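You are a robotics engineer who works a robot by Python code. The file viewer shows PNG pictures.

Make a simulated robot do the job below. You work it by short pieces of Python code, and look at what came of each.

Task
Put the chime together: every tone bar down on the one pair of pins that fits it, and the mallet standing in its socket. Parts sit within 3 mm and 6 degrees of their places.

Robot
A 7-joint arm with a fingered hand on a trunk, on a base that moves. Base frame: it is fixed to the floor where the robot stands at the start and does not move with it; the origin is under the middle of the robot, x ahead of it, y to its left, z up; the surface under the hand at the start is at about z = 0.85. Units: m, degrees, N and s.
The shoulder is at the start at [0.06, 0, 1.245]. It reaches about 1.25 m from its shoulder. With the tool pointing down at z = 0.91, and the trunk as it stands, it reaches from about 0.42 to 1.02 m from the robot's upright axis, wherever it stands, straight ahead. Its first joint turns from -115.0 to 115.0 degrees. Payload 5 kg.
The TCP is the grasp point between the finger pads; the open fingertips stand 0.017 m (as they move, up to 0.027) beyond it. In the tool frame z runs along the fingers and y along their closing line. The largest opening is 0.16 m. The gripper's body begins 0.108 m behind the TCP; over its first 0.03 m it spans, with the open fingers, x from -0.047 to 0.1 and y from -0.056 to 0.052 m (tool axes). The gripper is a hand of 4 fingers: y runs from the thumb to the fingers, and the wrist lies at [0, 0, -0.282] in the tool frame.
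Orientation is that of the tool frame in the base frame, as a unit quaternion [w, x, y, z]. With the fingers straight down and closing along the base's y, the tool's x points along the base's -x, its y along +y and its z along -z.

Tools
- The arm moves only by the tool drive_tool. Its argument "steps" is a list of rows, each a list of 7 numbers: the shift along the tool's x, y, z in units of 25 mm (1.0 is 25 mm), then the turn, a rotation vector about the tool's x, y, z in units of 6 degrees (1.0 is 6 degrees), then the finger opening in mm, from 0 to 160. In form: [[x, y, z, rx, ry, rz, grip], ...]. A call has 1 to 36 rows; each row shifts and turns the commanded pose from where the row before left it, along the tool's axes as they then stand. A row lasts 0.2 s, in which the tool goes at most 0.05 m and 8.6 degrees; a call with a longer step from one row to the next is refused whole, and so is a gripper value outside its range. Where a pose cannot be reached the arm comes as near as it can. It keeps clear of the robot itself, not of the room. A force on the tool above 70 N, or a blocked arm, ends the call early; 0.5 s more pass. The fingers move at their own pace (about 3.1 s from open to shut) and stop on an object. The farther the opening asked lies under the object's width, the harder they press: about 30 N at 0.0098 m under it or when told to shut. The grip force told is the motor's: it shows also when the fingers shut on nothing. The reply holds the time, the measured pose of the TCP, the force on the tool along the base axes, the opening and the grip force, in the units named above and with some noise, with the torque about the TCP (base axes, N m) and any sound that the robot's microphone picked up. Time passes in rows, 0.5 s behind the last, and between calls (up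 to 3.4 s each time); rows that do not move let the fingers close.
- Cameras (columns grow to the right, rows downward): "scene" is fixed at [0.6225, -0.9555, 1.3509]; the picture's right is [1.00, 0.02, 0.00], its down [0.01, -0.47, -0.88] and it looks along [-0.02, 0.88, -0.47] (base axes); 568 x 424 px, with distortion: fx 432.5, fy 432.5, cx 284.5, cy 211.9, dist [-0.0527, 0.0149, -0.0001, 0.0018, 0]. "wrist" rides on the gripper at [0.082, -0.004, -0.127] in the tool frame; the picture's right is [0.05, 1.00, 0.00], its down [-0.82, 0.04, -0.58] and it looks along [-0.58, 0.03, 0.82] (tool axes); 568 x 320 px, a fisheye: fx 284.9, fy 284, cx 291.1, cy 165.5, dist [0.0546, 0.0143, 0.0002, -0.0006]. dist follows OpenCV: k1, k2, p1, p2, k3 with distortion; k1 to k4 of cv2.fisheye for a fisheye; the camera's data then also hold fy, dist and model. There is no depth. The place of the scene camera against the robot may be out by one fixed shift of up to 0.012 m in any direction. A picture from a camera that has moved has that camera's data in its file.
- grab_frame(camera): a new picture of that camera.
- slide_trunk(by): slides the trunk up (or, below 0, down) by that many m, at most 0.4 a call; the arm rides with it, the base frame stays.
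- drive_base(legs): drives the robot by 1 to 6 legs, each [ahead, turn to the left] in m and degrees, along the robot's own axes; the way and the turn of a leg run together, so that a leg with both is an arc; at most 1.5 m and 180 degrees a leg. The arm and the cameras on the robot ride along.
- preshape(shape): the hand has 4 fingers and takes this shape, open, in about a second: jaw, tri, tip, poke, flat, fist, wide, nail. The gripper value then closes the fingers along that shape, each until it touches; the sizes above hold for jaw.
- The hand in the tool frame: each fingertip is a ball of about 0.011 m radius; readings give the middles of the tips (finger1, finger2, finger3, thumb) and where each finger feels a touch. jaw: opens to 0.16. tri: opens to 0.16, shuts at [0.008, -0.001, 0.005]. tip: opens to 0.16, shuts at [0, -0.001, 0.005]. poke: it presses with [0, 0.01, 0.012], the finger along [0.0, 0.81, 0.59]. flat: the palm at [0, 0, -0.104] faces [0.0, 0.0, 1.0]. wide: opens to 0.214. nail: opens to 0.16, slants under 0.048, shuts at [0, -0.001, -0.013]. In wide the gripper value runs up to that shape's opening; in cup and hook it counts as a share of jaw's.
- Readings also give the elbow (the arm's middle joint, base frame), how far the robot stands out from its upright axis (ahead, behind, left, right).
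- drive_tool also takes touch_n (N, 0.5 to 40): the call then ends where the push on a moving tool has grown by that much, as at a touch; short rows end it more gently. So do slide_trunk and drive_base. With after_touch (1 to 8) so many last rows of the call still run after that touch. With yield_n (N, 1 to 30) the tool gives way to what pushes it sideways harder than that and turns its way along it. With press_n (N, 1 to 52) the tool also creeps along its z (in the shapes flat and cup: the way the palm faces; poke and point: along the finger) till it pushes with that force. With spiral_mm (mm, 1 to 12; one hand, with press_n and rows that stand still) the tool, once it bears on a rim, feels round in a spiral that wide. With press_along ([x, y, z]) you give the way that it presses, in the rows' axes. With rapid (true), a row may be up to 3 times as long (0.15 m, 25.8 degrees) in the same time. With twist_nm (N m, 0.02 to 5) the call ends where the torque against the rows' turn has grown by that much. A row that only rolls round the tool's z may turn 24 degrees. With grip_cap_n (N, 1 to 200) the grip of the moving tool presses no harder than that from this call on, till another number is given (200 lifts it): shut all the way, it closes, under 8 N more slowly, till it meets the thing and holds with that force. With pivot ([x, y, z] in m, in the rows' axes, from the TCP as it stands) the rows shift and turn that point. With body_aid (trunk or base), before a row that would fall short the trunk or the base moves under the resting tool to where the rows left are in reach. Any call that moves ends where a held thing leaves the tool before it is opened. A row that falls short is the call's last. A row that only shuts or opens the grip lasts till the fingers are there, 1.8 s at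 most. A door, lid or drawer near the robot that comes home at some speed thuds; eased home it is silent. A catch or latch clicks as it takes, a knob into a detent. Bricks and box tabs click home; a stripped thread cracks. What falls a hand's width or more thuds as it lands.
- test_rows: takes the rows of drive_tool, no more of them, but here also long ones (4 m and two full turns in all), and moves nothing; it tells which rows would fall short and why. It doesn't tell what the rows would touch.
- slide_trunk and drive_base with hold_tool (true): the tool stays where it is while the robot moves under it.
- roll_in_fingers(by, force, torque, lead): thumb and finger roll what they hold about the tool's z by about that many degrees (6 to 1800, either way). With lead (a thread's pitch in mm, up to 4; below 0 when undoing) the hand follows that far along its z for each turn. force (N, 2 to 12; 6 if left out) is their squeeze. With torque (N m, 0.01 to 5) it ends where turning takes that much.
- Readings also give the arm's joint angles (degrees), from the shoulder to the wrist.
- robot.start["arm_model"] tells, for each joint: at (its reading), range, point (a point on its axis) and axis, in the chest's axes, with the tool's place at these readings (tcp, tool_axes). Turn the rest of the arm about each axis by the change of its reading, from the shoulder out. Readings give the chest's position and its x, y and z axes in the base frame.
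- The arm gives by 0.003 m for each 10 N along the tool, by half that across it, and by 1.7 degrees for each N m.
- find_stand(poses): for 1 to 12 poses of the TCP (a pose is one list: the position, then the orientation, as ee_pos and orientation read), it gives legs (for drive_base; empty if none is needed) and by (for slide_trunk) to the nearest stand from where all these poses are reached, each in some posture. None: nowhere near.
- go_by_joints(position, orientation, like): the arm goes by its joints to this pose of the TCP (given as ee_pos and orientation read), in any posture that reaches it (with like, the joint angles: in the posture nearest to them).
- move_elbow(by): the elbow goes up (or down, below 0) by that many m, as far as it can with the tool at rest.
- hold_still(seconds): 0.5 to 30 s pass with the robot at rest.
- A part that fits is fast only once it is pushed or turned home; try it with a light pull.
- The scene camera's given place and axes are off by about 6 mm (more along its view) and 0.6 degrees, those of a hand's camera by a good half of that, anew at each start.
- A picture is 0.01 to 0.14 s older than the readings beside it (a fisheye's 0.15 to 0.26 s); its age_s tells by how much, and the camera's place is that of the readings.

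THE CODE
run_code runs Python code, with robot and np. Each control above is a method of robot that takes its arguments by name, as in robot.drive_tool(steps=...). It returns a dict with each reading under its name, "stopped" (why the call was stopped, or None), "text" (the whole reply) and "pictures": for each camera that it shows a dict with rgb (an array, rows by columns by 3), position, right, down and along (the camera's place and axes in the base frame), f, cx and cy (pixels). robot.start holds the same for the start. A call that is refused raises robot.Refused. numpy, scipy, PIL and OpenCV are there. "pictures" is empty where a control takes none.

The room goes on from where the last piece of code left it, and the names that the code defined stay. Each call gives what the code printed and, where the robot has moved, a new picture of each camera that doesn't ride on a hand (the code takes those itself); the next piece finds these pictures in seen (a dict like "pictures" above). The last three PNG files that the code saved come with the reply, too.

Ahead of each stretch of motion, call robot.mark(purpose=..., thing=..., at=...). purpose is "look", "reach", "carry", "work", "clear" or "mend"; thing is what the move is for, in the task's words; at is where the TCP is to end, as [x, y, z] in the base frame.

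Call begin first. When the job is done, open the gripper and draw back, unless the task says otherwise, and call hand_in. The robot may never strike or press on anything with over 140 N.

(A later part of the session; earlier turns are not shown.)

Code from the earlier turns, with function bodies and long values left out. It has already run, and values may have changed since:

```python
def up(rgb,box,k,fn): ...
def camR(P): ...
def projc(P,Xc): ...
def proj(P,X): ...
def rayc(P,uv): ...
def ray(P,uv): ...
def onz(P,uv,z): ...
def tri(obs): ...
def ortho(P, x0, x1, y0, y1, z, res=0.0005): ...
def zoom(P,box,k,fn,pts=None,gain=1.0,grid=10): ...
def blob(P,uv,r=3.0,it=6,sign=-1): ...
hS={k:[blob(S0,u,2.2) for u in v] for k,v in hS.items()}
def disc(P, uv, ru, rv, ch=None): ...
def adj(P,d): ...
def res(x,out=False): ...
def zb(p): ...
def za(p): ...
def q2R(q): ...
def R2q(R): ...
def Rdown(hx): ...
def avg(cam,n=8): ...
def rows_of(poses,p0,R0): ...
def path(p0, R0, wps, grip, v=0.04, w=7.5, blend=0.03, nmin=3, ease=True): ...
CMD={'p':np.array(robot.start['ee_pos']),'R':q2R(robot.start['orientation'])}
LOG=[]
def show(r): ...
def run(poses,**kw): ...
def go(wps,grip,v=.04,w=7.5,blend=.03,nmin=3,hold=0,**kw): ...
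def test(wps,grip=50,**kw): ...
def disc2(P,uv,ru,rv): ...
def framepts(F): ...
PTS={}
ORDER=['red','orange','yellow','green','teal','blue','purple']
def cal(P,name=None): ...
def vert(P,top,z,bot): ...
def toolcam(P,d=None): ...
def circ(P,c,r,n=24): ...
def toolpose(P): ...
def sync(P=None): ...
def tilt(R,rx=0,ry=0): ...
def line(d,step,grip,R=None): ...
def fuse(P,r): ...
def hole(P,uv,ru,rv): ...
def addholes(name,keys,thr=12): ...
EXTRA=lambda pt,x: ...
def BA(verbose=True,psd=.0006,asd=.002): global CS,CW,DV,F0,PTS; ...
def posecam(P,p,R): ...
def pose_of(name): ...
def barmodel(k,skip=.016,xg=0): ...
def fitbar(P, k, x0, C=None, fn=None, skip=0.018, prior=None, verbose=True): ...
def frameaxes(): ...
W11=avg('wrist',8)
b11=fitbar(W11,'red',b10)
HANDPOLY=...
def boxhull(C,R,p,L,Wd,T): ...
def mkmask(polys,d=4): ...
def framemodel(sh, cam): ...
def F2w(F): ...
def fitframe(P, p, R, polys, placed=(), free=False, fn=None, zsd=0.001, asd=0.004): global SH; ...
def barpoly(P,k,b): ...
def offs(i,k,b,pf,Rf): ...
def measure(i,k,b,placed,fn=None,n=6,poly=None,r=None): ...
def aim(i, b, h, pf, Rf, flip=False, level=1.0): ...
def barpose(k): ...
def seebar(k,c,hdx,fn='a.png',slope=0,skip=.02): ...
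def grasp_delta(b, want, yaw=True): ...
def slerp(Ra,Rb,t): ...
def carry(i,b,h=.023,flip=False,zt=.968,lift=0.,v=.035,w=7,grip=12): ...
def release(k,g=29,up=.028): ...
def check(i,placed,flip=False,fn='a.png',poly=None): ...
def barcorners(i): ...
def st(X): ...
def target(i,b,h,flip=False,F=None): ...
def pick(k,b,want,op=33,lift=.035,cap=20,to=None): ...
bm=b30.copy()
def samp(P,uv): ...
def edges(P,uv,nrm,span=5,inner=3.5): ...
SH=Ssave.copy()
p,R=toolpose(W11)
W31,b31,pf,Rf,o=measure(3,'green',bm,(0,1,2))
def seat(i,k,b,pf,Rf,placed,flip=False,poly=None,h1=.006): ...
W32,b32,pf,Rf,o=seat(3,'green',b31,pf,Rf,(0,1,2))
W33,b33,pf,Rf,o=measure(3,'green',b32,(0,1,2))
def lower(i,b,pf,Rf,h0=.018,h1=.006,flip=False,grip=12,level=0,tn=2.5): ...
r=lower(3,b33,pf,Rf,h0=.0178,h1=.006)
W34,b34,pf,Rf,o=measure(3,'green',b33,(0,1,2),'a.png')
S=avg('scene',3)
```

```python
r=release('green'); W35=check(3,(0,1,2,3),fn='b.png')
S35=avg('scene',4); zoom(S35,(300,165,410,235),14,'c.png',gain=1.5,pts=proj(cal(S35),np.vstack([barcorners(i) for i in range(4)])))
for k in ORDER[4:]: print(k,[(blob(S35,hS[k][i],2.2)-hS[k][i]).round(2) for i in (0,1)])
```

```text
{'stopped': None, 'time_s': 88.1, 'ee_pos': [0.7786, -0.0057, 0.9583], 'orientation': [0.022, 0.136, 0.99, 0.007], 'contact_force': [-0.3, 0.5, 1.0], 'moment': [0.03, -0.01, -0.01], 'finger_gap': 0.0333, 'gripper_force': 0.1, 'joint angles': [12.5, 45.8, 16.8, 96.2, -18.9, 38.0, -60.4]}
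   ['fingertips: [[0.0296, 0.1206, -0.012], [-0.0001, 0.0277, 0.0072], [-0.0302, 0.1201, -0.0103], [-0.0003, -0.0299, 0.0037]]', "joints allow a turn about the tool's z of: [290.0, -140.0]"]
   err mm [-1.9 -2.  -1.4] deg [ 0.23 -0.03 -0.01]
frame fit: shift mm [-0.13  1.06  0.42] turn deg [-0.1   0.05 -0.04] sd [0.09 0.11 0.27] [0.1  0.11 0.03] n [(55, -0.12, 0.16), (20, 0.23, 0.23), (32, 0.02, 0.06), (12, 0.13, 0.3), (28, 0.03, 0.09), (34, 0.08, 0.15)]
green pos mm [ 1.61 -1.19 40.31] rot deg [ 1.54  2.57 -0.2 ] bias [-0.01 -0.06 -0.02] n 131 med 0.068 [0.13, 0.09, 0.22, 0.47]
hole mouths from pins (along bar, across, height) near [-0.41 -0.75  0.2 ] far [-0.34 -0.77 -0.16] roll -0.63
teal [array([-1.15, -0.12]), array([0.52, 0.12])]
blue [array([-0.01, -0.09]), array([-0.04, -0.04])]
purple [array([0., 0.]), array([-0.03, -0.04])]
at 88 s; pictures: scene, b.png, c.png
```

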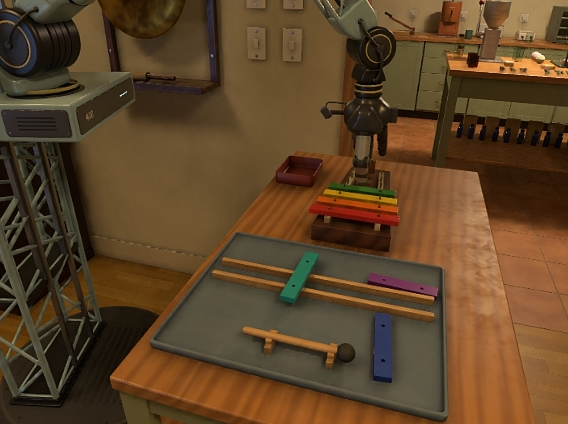

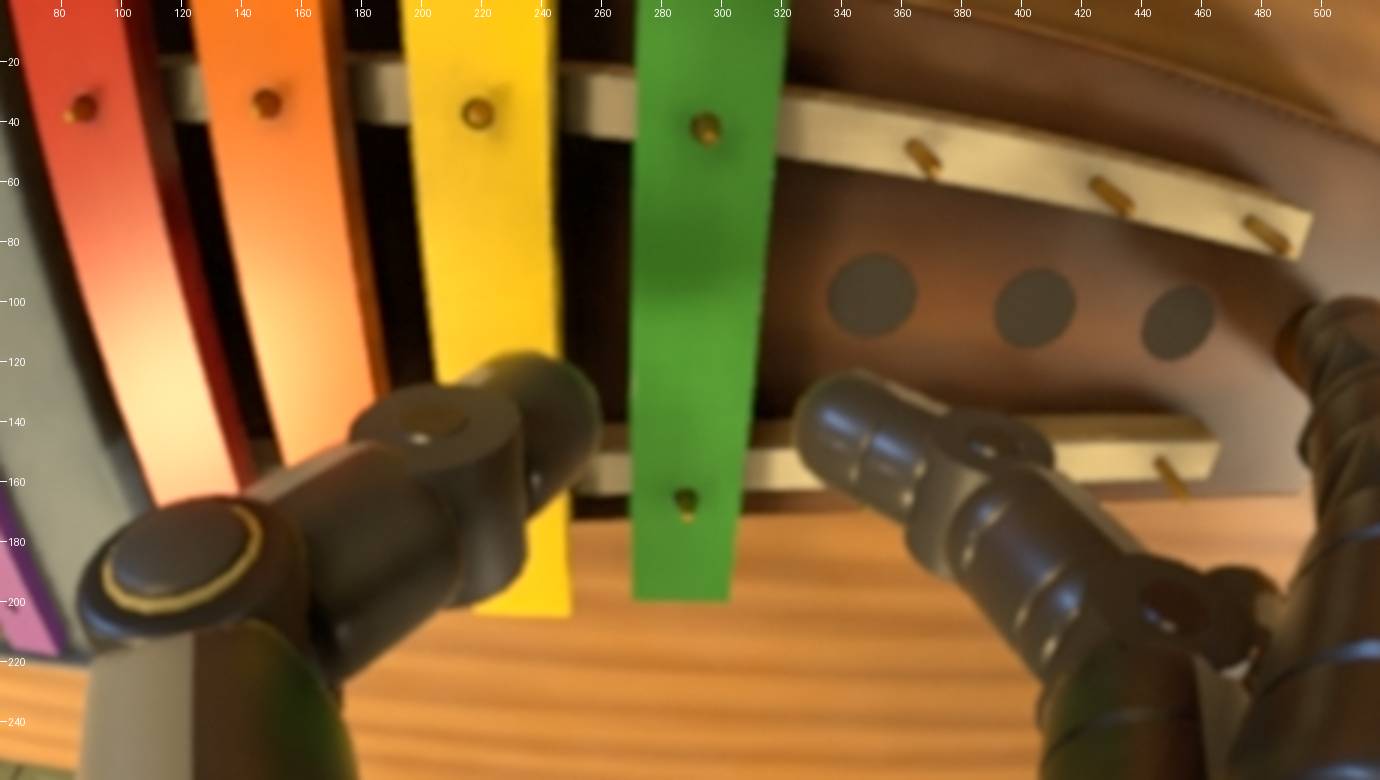

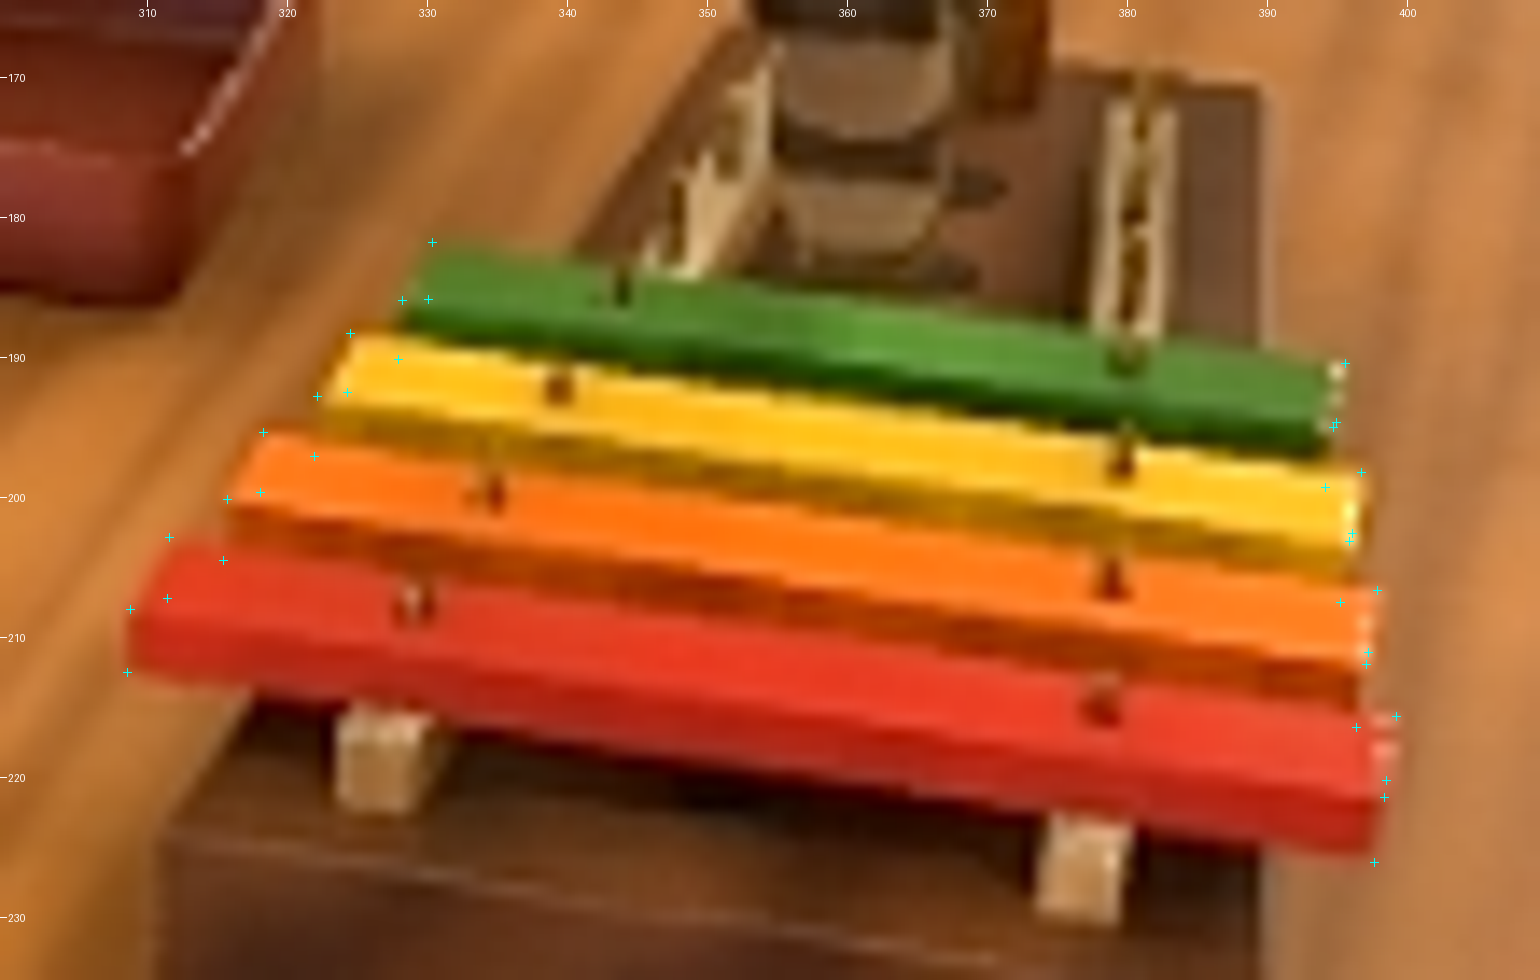

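```python
zr=PTS[('red',0)][2]
h=onz(cal(S35),[blob(S35,hS['teal'][i],2.2) for i in (0,1)],zr); c=h.mean(0); ax=(h[1]-h[0])/np.linalg.norm(h[1]-h[0]); hd=np.degrees(np.arctan2(ax[1],ax[0])); print(c,hd,st(c))
Rg=tilt(Rdown(hd+1.5),-3); g=c-Rg[:,2]*.003-ax*.002
wps=[(CMD['p']+[-.018,-.05,.01],slerp(CMD['R'],Rg,.14)),(g+[0.007,0.02,.07],slerp(CMD['R'],Rg,.95)),(g+[0,0,.028],Rg)]
robot.mark(purpose='reach',thing='teal tone bar',at=[float(v) for v in g])
r=go(wps,33,hold=2)
W36,b,p,R=seebar('teal',c,hd); print(st(p+R@b[:3]))
```

```text
[ 0.6316 -0.2995  0.8818] 70.98571496867459 [[  8.4064 688.7954 881.7639]]
{'stopped': None, 'time_s': 91.7, 'ee_pos': [0.6294, -0.3014, 0.9091], 'orientation': [0.017, 0.807, 0.59, 0.02], 'contact_force': [-0.2, -0.5, -1.2], 'moment': [-0.02, 0.03, 0.0], 'finger_gap': 0.033, 'gripper_force': 0.0, 'joint angles': [26.3, 43.5, -2.7, 108.5, 7.0, 25.3, -16.9]}
   ['mean force: [-0.88, -0.42, -0.59]', 'fingertips: [[0.0307, 0.1233, -0.0133], [-0.0001, 0.0277, 0.0072], [-0.0297, 0.1247, -0.0146], [-0.0009, -0.0289, 0.004]]', "joints allow a turn about the tool's z of: [240.0, -210.0]"]
   err mm [-1.4 -0.  -3.7] deg [ 0.69 -0.14 -0.13]
teal pos mm [ 2.14 -0.1  28.51] rot deg [ 2.95 -0.78  1.39] bias [-0.16  0.02 -0.02] n 104 med 0.082 [0.11, 0.07, 0.11, 0.1]
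expected [ 1.54  0.54 28.04] [ 2.88 -0.74  1.39]
[[  9.0311 688.203  881.2719]]
at 92 s; pictures: scene, a.png
```

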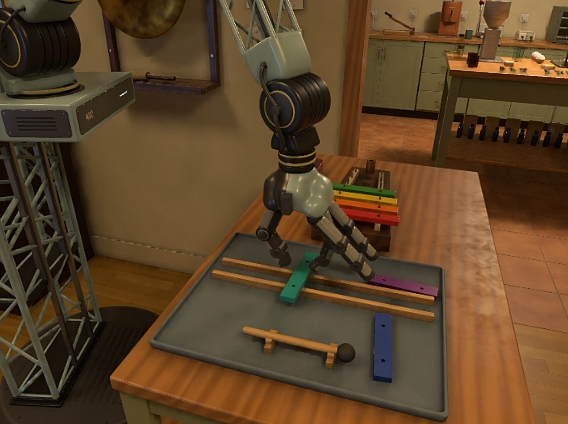

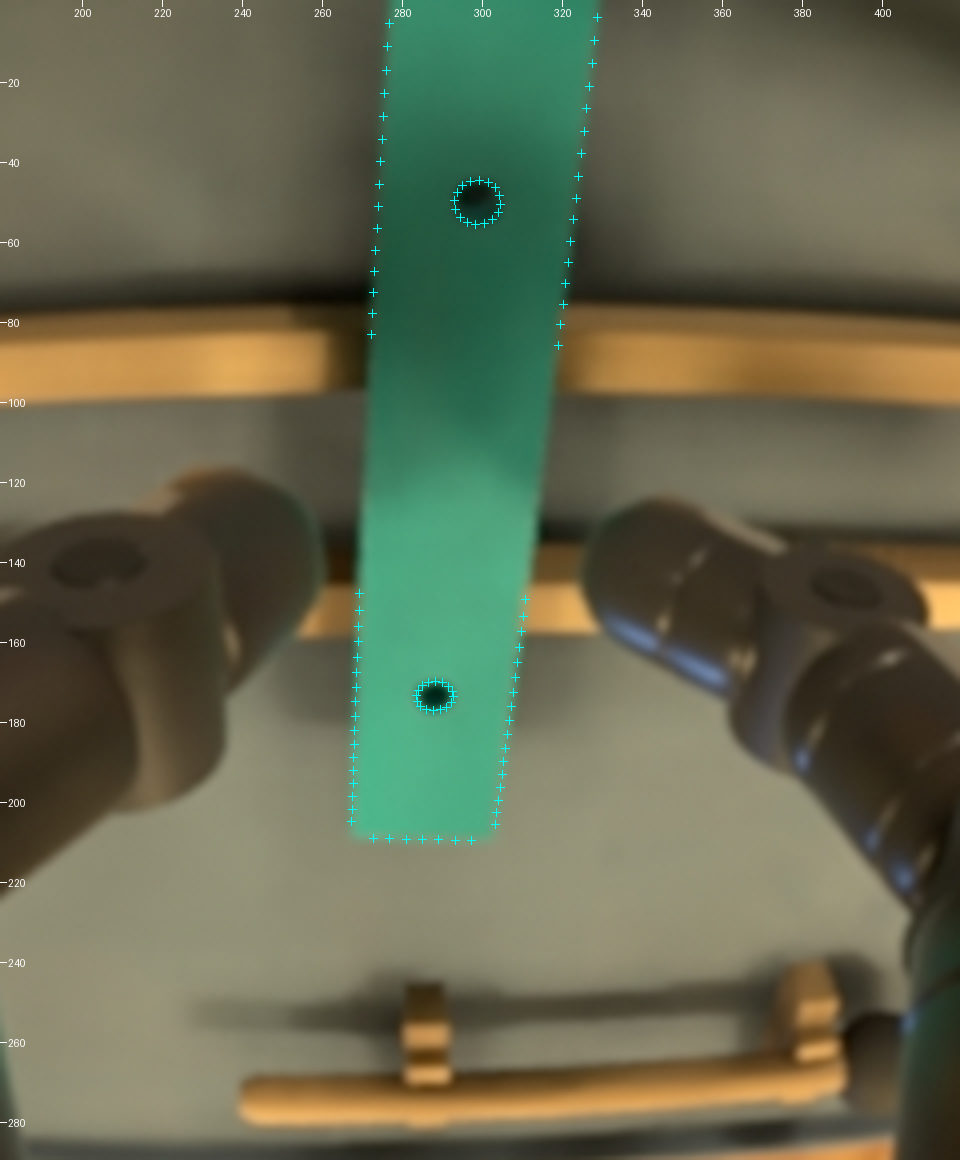

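```python
bq=b.copy(); bq[5]=0
b37=pick('teal',bq,[.0024,-.0008,.0035])
def carry(i,b,h=.021,flip=False,zt=.968,lift=0.,v=.035,w=7,grip=12):
    pt,Rt=target(i,b,h,flip); p0=CMD['p']; R0=CMD['R']; wps=[]
    if lift: wps.append((p0+[0,0,lift],R0))
    a=p0+(pt-p0)*.2; a[2]=zt-.008; wps.append((a,slerp(R0,Rt,.18)))
    a=p0+(pt-p0)*.94; a[2]=zt; wps.append((a,slerp(R0,Rt,.97)))
    wps.append((pt,Rt)); return go(wps,grip,v=v,w=w,blend=.02,hold=3)
if b37 is not None and LOG[-1]['ee_pos'][2]>.905 and b37[2]<.005:
    CMD['p']=CMD['p']+(toolpose(fuse(robot.grab_frame(camera='wrist')['pictures']['wrist'],LOG[-1]))[0]-CMD['p'])*.8
    ROLL=1.5; r=carry(4,b37)
    W38,b38,pf,Rf,o=measure(4,'teal',b37,(0,1,2,3),'b.png')
```

```text
{'stopped': None, 'time_s': 93.5, 'ee_pos': [0.6291, -0.3024, 0.8849], 'orientation': [0.018, 0.807, 0.59, 0.02], 'contact_force': [-0.1, 0.2, -0.1], 'moment': [0.01, 0.03, -0.02], 'finger_gap': 0.033, 'gripper_force': 0.0, 'joint angles': [26.5, 46.0, -2.4, 107.8, 7.1, 23.5, -17.0]}
   ['fingertips: [[0.0307, 0.1233, -0.0133], [-0.0001, 0.0277, 0.0072], [-0.0297, 0.1247, -0.0146], [-0.0009, -0.0289, 0.004]]', "joints allow a turn about the tool's z of: [240.0, -210.0]"]
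   err mm [-3.6 -0.2 -2.9] deg [ 0.6  -0.21 -0.13]
{'stopped': None, 'time_s': 95.0, 'ee_pos': [0.6292, -0.3025, 0.8844], 'orientation': [0.018, 0.807, 0.59, 0.02], 'contact_force': [-1.0, 0.2, 0.5], 'moment': [0.03, 0.01, 0.0], 'finger_gap': 0.0224, 'gripper_force': 20.2, 'joint angles': [26.5, 46.0, -2.4, 107.8, 7.1, 23.5, -17.0]}
   ['mean force: [-0.07, 0.21, -0.06]', 'fingertips: [[0.0302, 0.1041, 0.0008], [0.0002, 0.0198, 0.0063], [-0.0308, 0.1064, -0.0017], [0.0003, -0.0234, 0.0039]]', 'touch: [-, [0.0006, 0.0119, 0.0048], -, [-0.0001, -0.0138, 0.0042]]', "joints allow a turn about the tool's z of: [240.0, -210.0]"]
   err mm [-3.5 -0.3 -3.4] deg [ 0.6  -0.21 -0.13]
teal pos mm [ 2.34 -0.57  3.72] rot deg [ 2.83 -1.4   1.09] bias [ 0.01  0.08 -0.01] n 106 med 0.09 [0.12, 0.06, 0.35, 0.1]
{'stopped': None, 'time_s': 96.7, 'ee_pos': [0.6299, -0.3028, 0.9198], 'orientation': [0.019, 0.807, 0.59, 0.019], 'contact_force': [-0.2, -0.5, -0.5], 'moment': [0.04, 0.01, 0.01], 'finger_gap': 0.0219, 'gripper_force': 20.2, 'joint angles': [26.1, 42.6, -2.9, 108.3, 6.8, 26.3, -16.6]}
   ['fingertips: [[0.0299, 0.0983, 0.0036], [0.0002, 0.0198, 0.0063], [-0.0302, 0.0997, 0.002], [0.0003, -0.0234, 0.0039]]', 'touch: [-, [-0.0006, 0.0121, 0.0057], -, [0.0001, -0.0143, 0.0031]]', "joints allow a turn about the tool's z of: [240.0, -210.0]"]
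   err mm [-2.8 -0.6 -3. ] deg [ 0.44 -0.18 -0.13]
teal pos mm [ 2.55 -0.37  3.44] rot deg [ 3.78 -1.29  1.07] bias [-0.28  0.09 -0.02] n 106 med 0.071 [0.12, 0.12, 0.16, 0.1]
{'stopped': None, 'time_s': 100.7, 'ee_pos': [0.7933, 0.0337, 0.9436], 'orientation': [-0.006, 0.13, 0.991, 0.024], 'contact_force': [-0.8, -0.8, -0.5], 'moment': [0.04, -0.01, 0.01], 'finger_gap': 0.0218, 'gripper_force': 19.8, 'joint angles': [11.4, 49.9, 19.2, 90.9, -17.6, 42.6, -60.6]}
   ['mean force: [0.09, -0.17, -1.24]', 'fingertips: [[0.0299, 0.0983, 0.0036], [0.0002, 0.0198, 0.0063], [-0.0302, 0.0997, 0.002], [0.0003, -0.0234, 0.0039]]', 'touch: [-, [-0.0007, 0.0126, 0.0064], -, [0.0, -0.0134, 0.0044]]', "joints allow a turn about the tool's z of: [290.0, -140.0]"]
   err mm [ 0.5 -1.3  0.3] deg [ 0.27 -0.32 -0.54]
teal pos mm [ 2.47 -0.34  3.47] rot deg [ 3.76 -1.3   0.99] bias [-0.12  0.04 -0.01] n 106 med 0.074 [0.12, 0.06, 0.18, 0.17]
frame fit: shift mm [-0.91  0.87  0.86] turn deg [-0.26  0.01  0.09] sd [0.09 0.14 0.27] [0.11 0.14 0.04] n [(42, -0.15, 0.18), (10, 0.14, 0.14), (16, -0.03, 0.06), (6, 0.09, 0.18), (22, 0.04, 0.08), (20, -0.06, 0.32)]
hole mouths from pins (along bar, across, height) near [ 0.09  0.17 22.83] far [ 0.14 -0.26 23.16] roll -1.5
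at 101 s; pictures: scene, a.png, b.png
```

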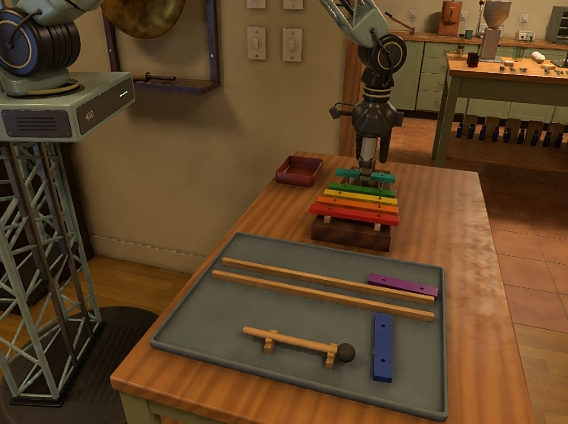

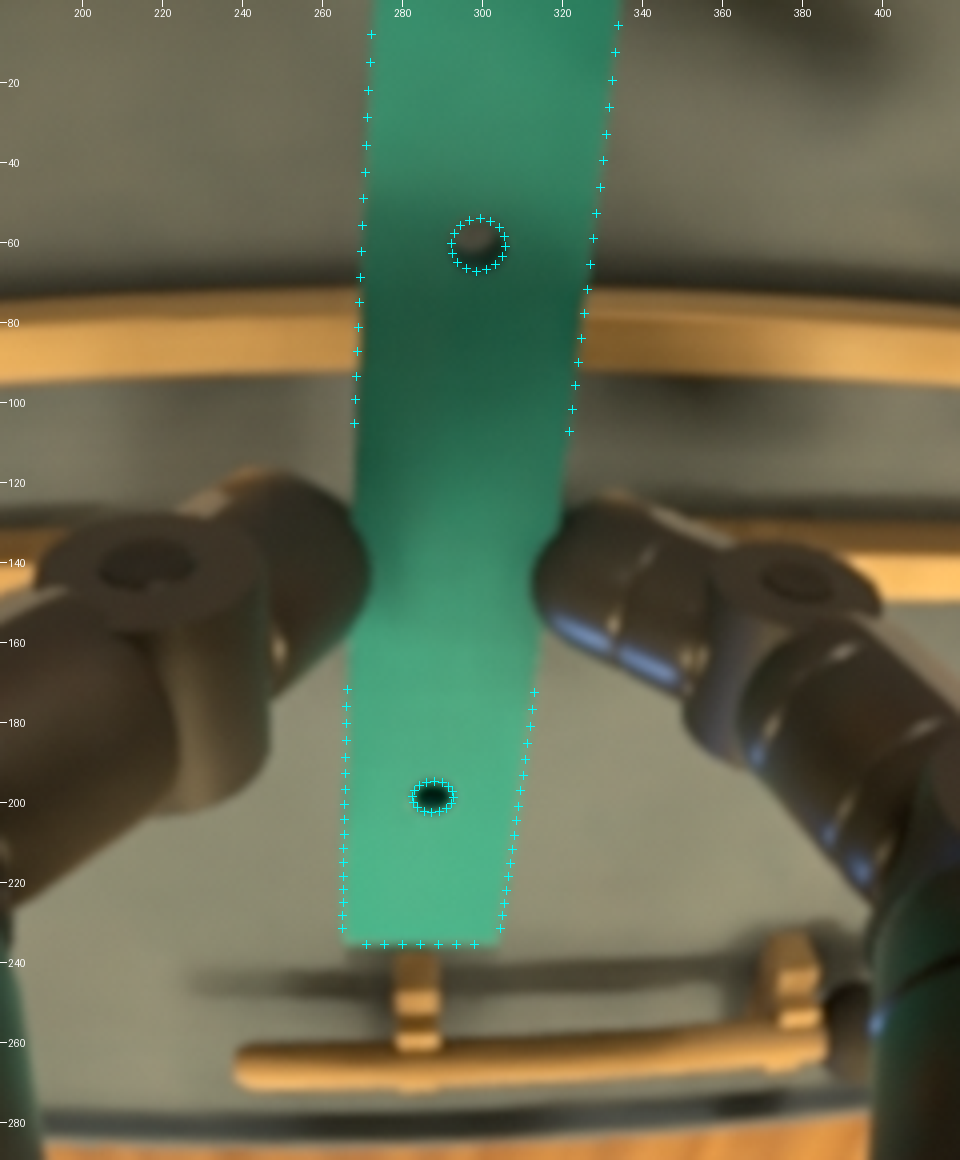

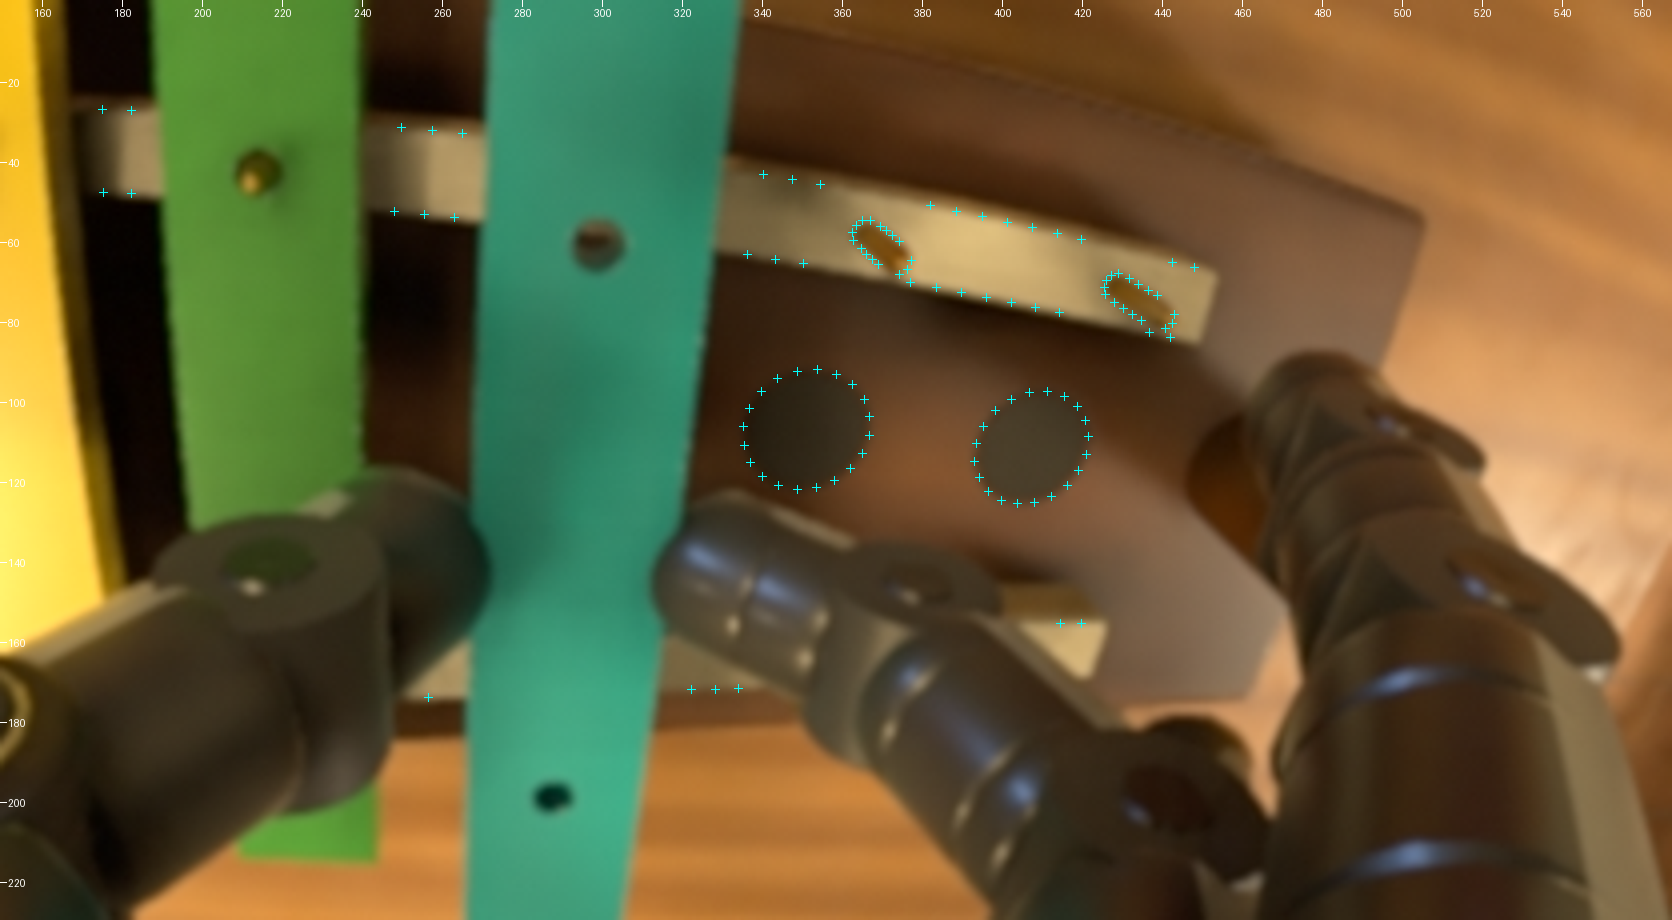

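```python
r=lower(4,b38,pf,Rf,h0=.0185,h1=.0065)
W39,b39,pf,Rf,o=measure(4,'teal',b38,(0,1,2,3),'a.png')
S=avg('scene',3); zoom(S,(295,135,425,225),10,'c.png',gain=1.6)
```

```text
aim: shift mm [-0.1   0.09 -4.49] turn [0.   0.   0.31]
{'stopped': "stopped in row 10: the force on the tool changed by as much as was asked; the commanded pose now lies on the row's line, as far along as the tool got", 'time_s': 103.1, 'ee_pos': [0.7937, 0.0337, 0.9332], 'orientation': [-0.007, 0.125, 0.992, 0.023], 'contact_force': [-0.7, -0.8, -1.3], 'moment': [0.0, 0.01, -0.02], 'finger_gap': 0.0215, 'gripper_force': 19.8, 'joint angles': [11.2, 50.9, 19.0, 90.6, -18.0, 41.9, -60.9]}
   ['fingertips: [[0.0299, 0.0983, 0.0036], [0.0002, 0.0198, 0.0063], [-0.0302, 0.0997, 0.002], [0.0003, -0.0234, 0.0039]]', 'touch: [-, [0.0, 0.0127, 0.0059], -, [-0.0002, -0.0128, 0.0044]]', "joints allow a turn about the tool's z of: [290.0, -140.0]", "stopped in row 10: the force on the tool changed by as much as was asked; the commanded pose now lies on the row's line, as far along as the tool got"]
   err mm [ 1.  -1.4  6.4] deg [ 0.17 -0.2  -0.26]
teal pos mm [ 2.47 -0.16  3.56] rot deg [ 4.04 -0.97  1.02] bias [-0.07  0.02  0.  ] n 106 med 0.081 [0.11, 0.08, 0.19, 0.15]
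frame fit: shift mm [0.04 1.07 0.34] turn deg [-0.23  0.17  0.05] sd [0.08 0.13 0.24] [0.1  0.15 0.04] n [(34, -0.13, 0.18), (10, 0.13, 0.18), (16, -0.03, 0.05), (8, -0.22, 0.23), (24, 0.02, 0.07), (21, -0.02, 0.27)]
hole mouths from pins (along bar, across, height) near [ 0.94  0.23 10.86] far [ 1.    0.46 10.44] roll -1.88
at 103 s; pictures: scene, a.png, c.png
```

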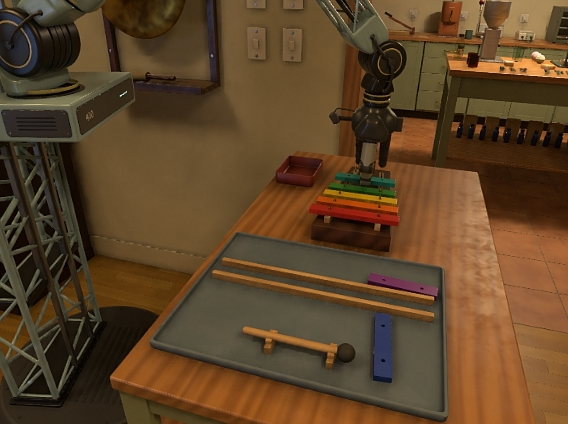

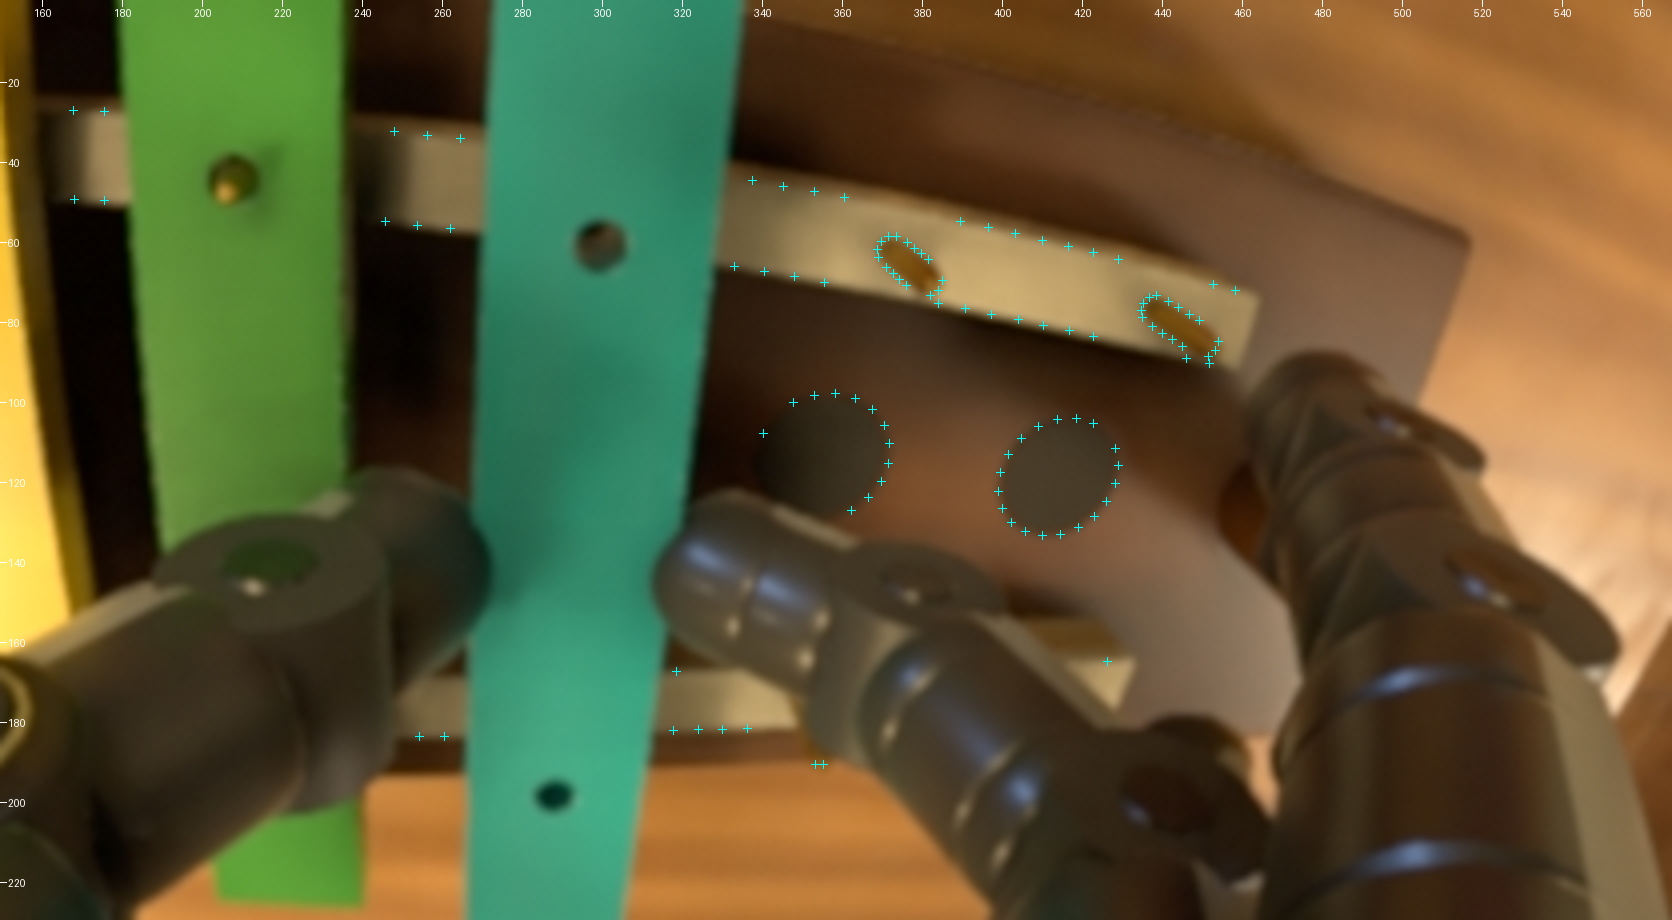

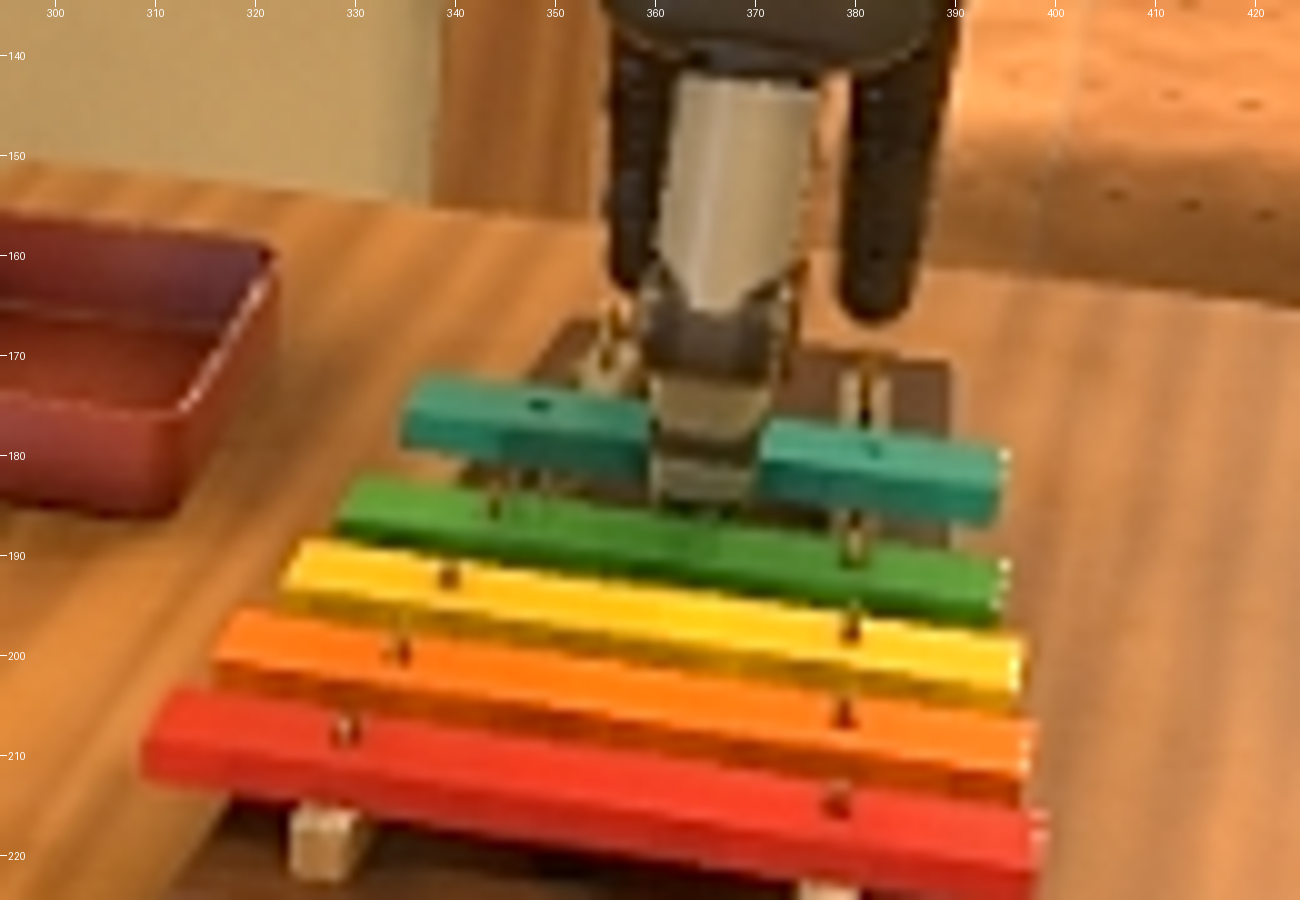

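```python
r=release('teal'); W40=check(4,(0,1,2,3,4),fn='b.png')
S40=avg('scene',4); zoom(S40,(300,155,410,235),12,'c.png',gain=1.5,pts=proj(cal(S40),np.vstack([barcorners(i) for i in range(5)])))
def resync(P,share=.8):
    p,R=toolpose(fuse(P,LOG[-1])); CMD['p']=CMD['p']+(p-CMD['p'])*share; CMD['R']=slerp(CMD['R'],R,share)
resync(W40)
c,ax,hd=barpose('blue'); Rg=tilt(Rdown(hd),-2.5); g=c-Rg[:,2]*.0065
wps=[(CMD['p']+[-.005,-.07,.01],slerp(CMD['R'],Rg,.14)),(g+[0.002,0.025,.075],slerp(CMD['R'],Rg,.96)),(g+[0,0,.024],Rg)]
test(wps,33)
```

```text
{'stopped': None, 'time_s': 105.2, 'ee_pos': [0.7943, 0.0353, 0.9595], 'orientation': [-0.007, 0.125, 0.992, 0.024], 'contact_force': [0.1, -0.9, 0.4], 'moment': [0.0, 0.03, 0.02], 'finger_gap': 0.0313, 'gripper_force': 0.1, 'joint angles': [11.7, 48.7, 19.7, 90.8, -17.4, 43.9, -61.3]}
   ['fingertips: [[0.0299, 0.1214, -0.0123], [-0.0001, 0.0273, 0.0062], [-0.0303, 0.119, -0.0096], [-0.0005, -0.0292, 0.0054]]', "joints allow a turn about the tool's z of: [290.0, -140.0]"]
   err mm [ 0.6  1.6 -1.7] deg [ 0.11 -0.01 -0.  ]
frame fit: shift mm [-0.81  0.31 -0.43] turn deg [-0.27  0.01  0.02] sd [0.11 0.18 0.3 ] [0.14 0.14 0.04] n [(40, -0.11, 0.12), (10, 0.11, 0.11), (16, -0.06, 0.07), (6, 0.15, 0.25), (19, 0.02, 0.08), (22, -0.36, 0.39)]
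teal pos mm [ 1.27 -3.27 40.75] rot deg [ 2.91 -1.25  1.2 ] bias [-0.17 -0.21  0.  ] n 130 med 0.088 [0.15, 0.07, 0.62, 0.32]
hole mouths from pins (along bar, across, height) near [ 0.9  -0.88 -0.13] far [ 0.96 -0.91 -0.  ] roll -0.68
16 every row is in reach
fingertips at the last pose, as now bent (base frame): [[0.881, -0.444, 0.914], [0.784, -0.458, 0.892], [0.869, -0.503, 0.91], [0.729, -0.449, 0.89]]
at 105 s; pictures: scene, b.png, c.png
```

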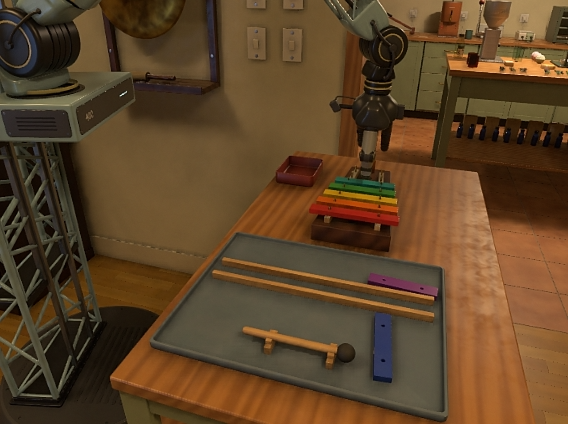

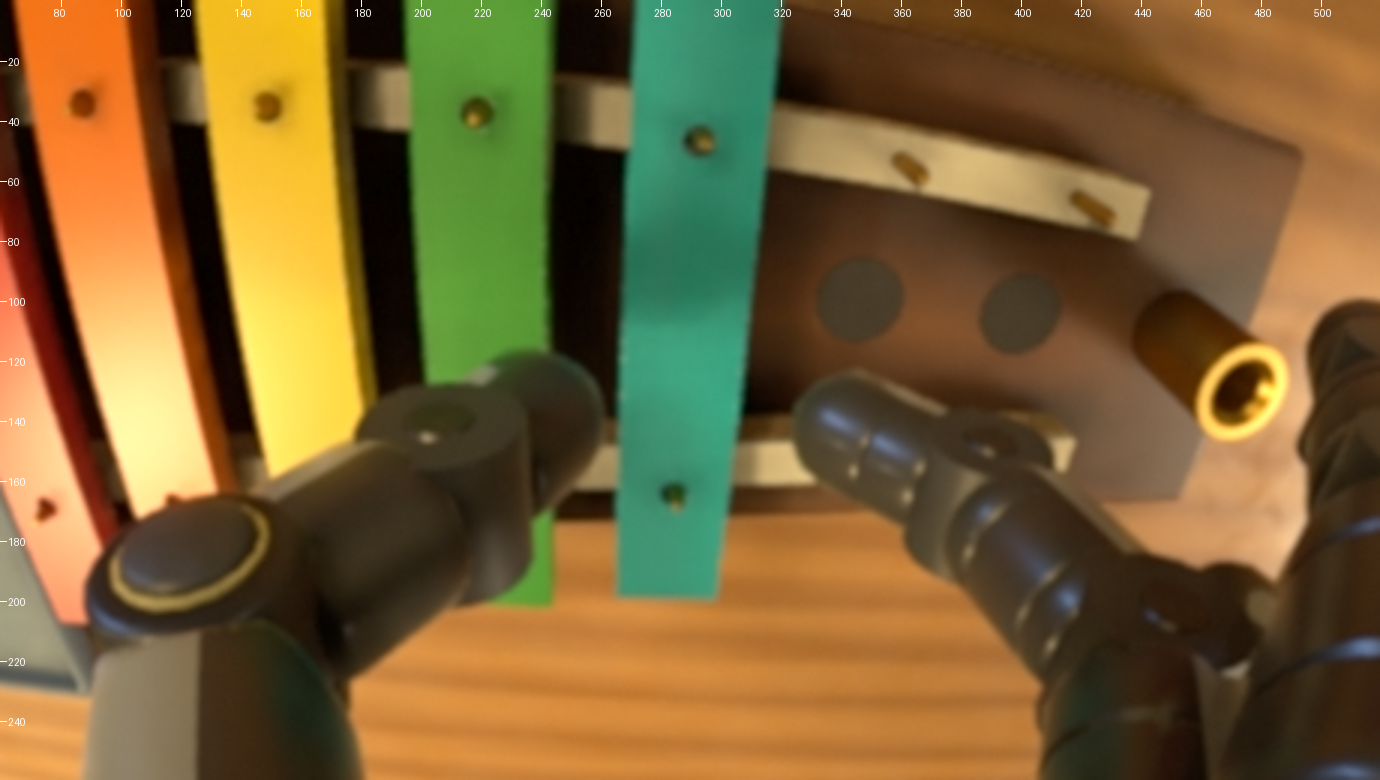

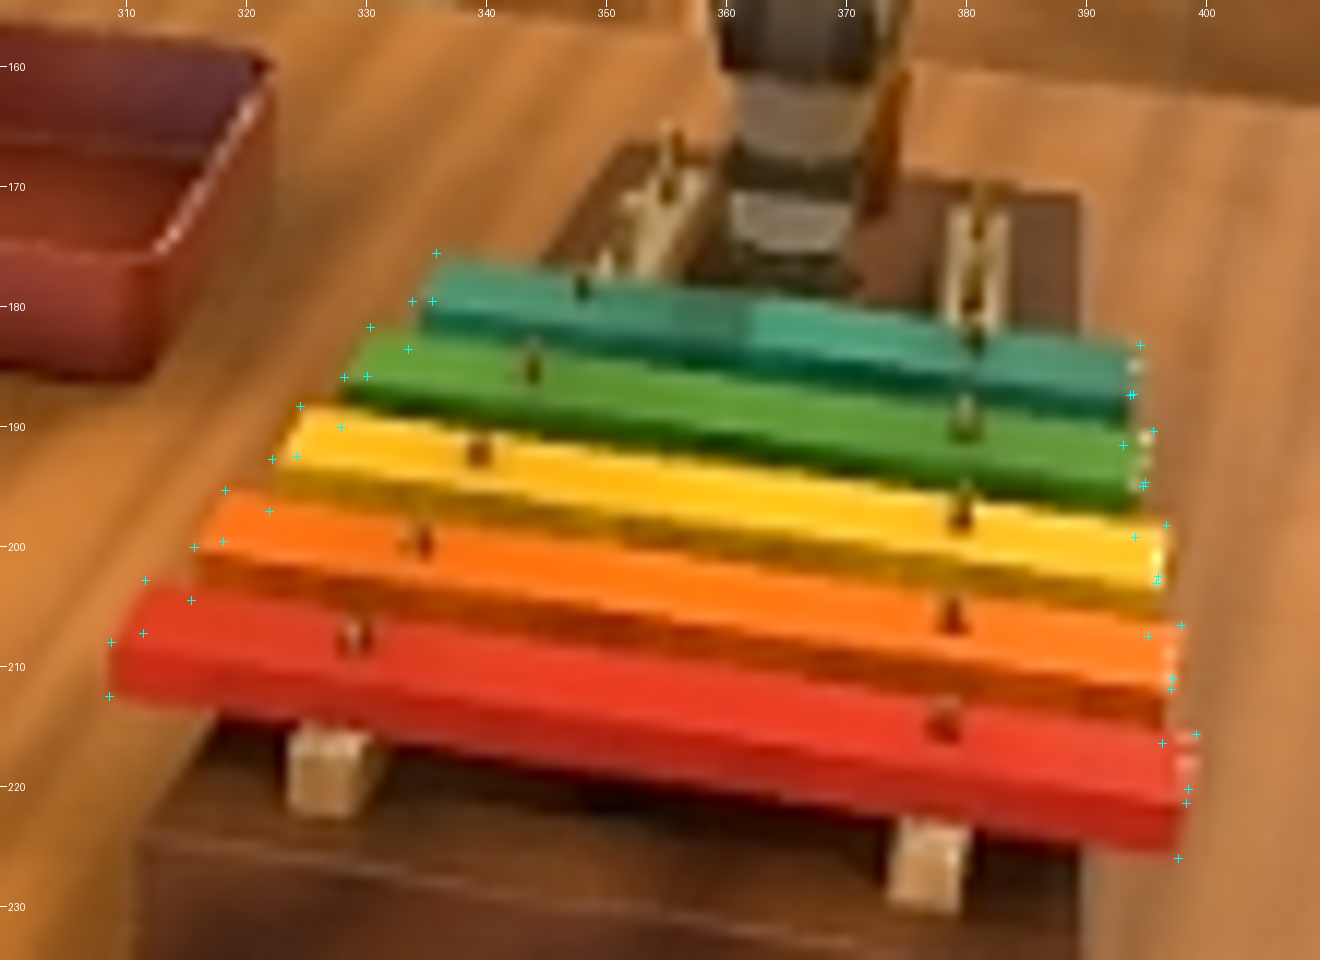

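```python
R40=LOG[-1]
robot.mark(purpose='reach',thing='blue tone bar',at=[float(v) for v in g])
r=go(wps,33,hold=2)
W41,b,p,R=seebar('blue',c,hd)
pg,Rg=grasp_delta(b,[.0,-.0008,.0065])
ps=path(CMD['p'],CMD['R'],[(pg+[0,0,.004],Rg)],33,v=.006)+[(pg+[0,0,.003-.001*j],Rg,33) for j in range(8)]
r=run(ps,touch_n=3)
W42=avg('wrist',4); b42=fitbar(W42,'blue',np.r_[0,-.0008,.0065,b[3],b[4],0],fn='a.png')
S=avg('scene',3); zoom(S,(320,280,460,400),9,'c.png',gain=1.8)
```

```text
{'stopped': None, 'time_s': 109.0, 'ee_pos': [0.7564, -0.4532, 0.8957], 'orientation': [0.016, 0.763, 0.646, 0.014], 'contact_force': [-0.6, 0.1, -1.1], 'moment': [-0.03, -0.02, -0.01], 'finger_gap': 0.0312, 'gripper_force': 0.1, 'joint angles': [33.0, 59.9, -0.7, 72.8, 2.2, 45.2, -25.4]}
   ['mean force: [0.34, -0.55, -0.03]', 'fingertips: [[0.0299, 0.1247, -0.0149], [-0.0001, 0.0273, 0.0062], [-0.0294, 0.1238, -0.0142], [-0.0005, -0.0292, 0.0054]]', "joints allow a turn about the tool's z of: [230.0, -180.0]"]
   err mm [-0.1  1.  -2.5] deg [0.05 0.06 0.3 ]
blue pos mm [-1.12 -1.24 29.53] rot deg [ 2.33 -0.42  0.33] bias [-0.02  0.04 -0.03] n 99 med 0.11 [0.2, 0.09, 0.32, 0.11]
expected [-0.19 -1.44 28.78] [ 2.3  -0.07  0.31]
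{'stopped': "stopped in row 9: the force on the tool changed by as much as was asked; the commanded pose now lies on the row's line, as far along as the tool got", 'time_s': 111.3, 'ee_pos': [0.7575, -0.4572, 0.8755], 'orientation': [0.016, 0.765, 0.643, 0.013], 'contact_force': [-0.6, -0.4, 0.2], 'moment': [-0.02, 0.0, -0.03], 'finger_gap': 0.0342, 'gripper_force': 0.1, 'joint angles': [33.0, 61.5, -0.8, 72.2, 2.4, 44.2, -25.1]}
   ['fingertips: [[0.0299, 0.1247, -0.0149], [-0.0001, 0.0273, 0.0062], [-0.0294, 0.1238, -0.0142], [0.0002, -0.0305, 0.0037]]', "joints allow a turn about the tool's z of: [230.0, -180.0]", "stopped in row 9: the force on the tool changed by as much as was asked; the commanded pose now lies on the row's line, as far along as the tool got"]
   err mm [ 0.6 -1.8  4.3] deg [-0.03  0.14  0.21]
blue pos mm [ 0.4  -1.28 10.22] rot deg [ 2.37 -0.69 -0.09] bias [-0.27  0.09 -0.02] n 101 med 0.079 [0.14, 0.12, 0.12, 0.15]
at 111 s; pictures: scene, a.png, c.png
```

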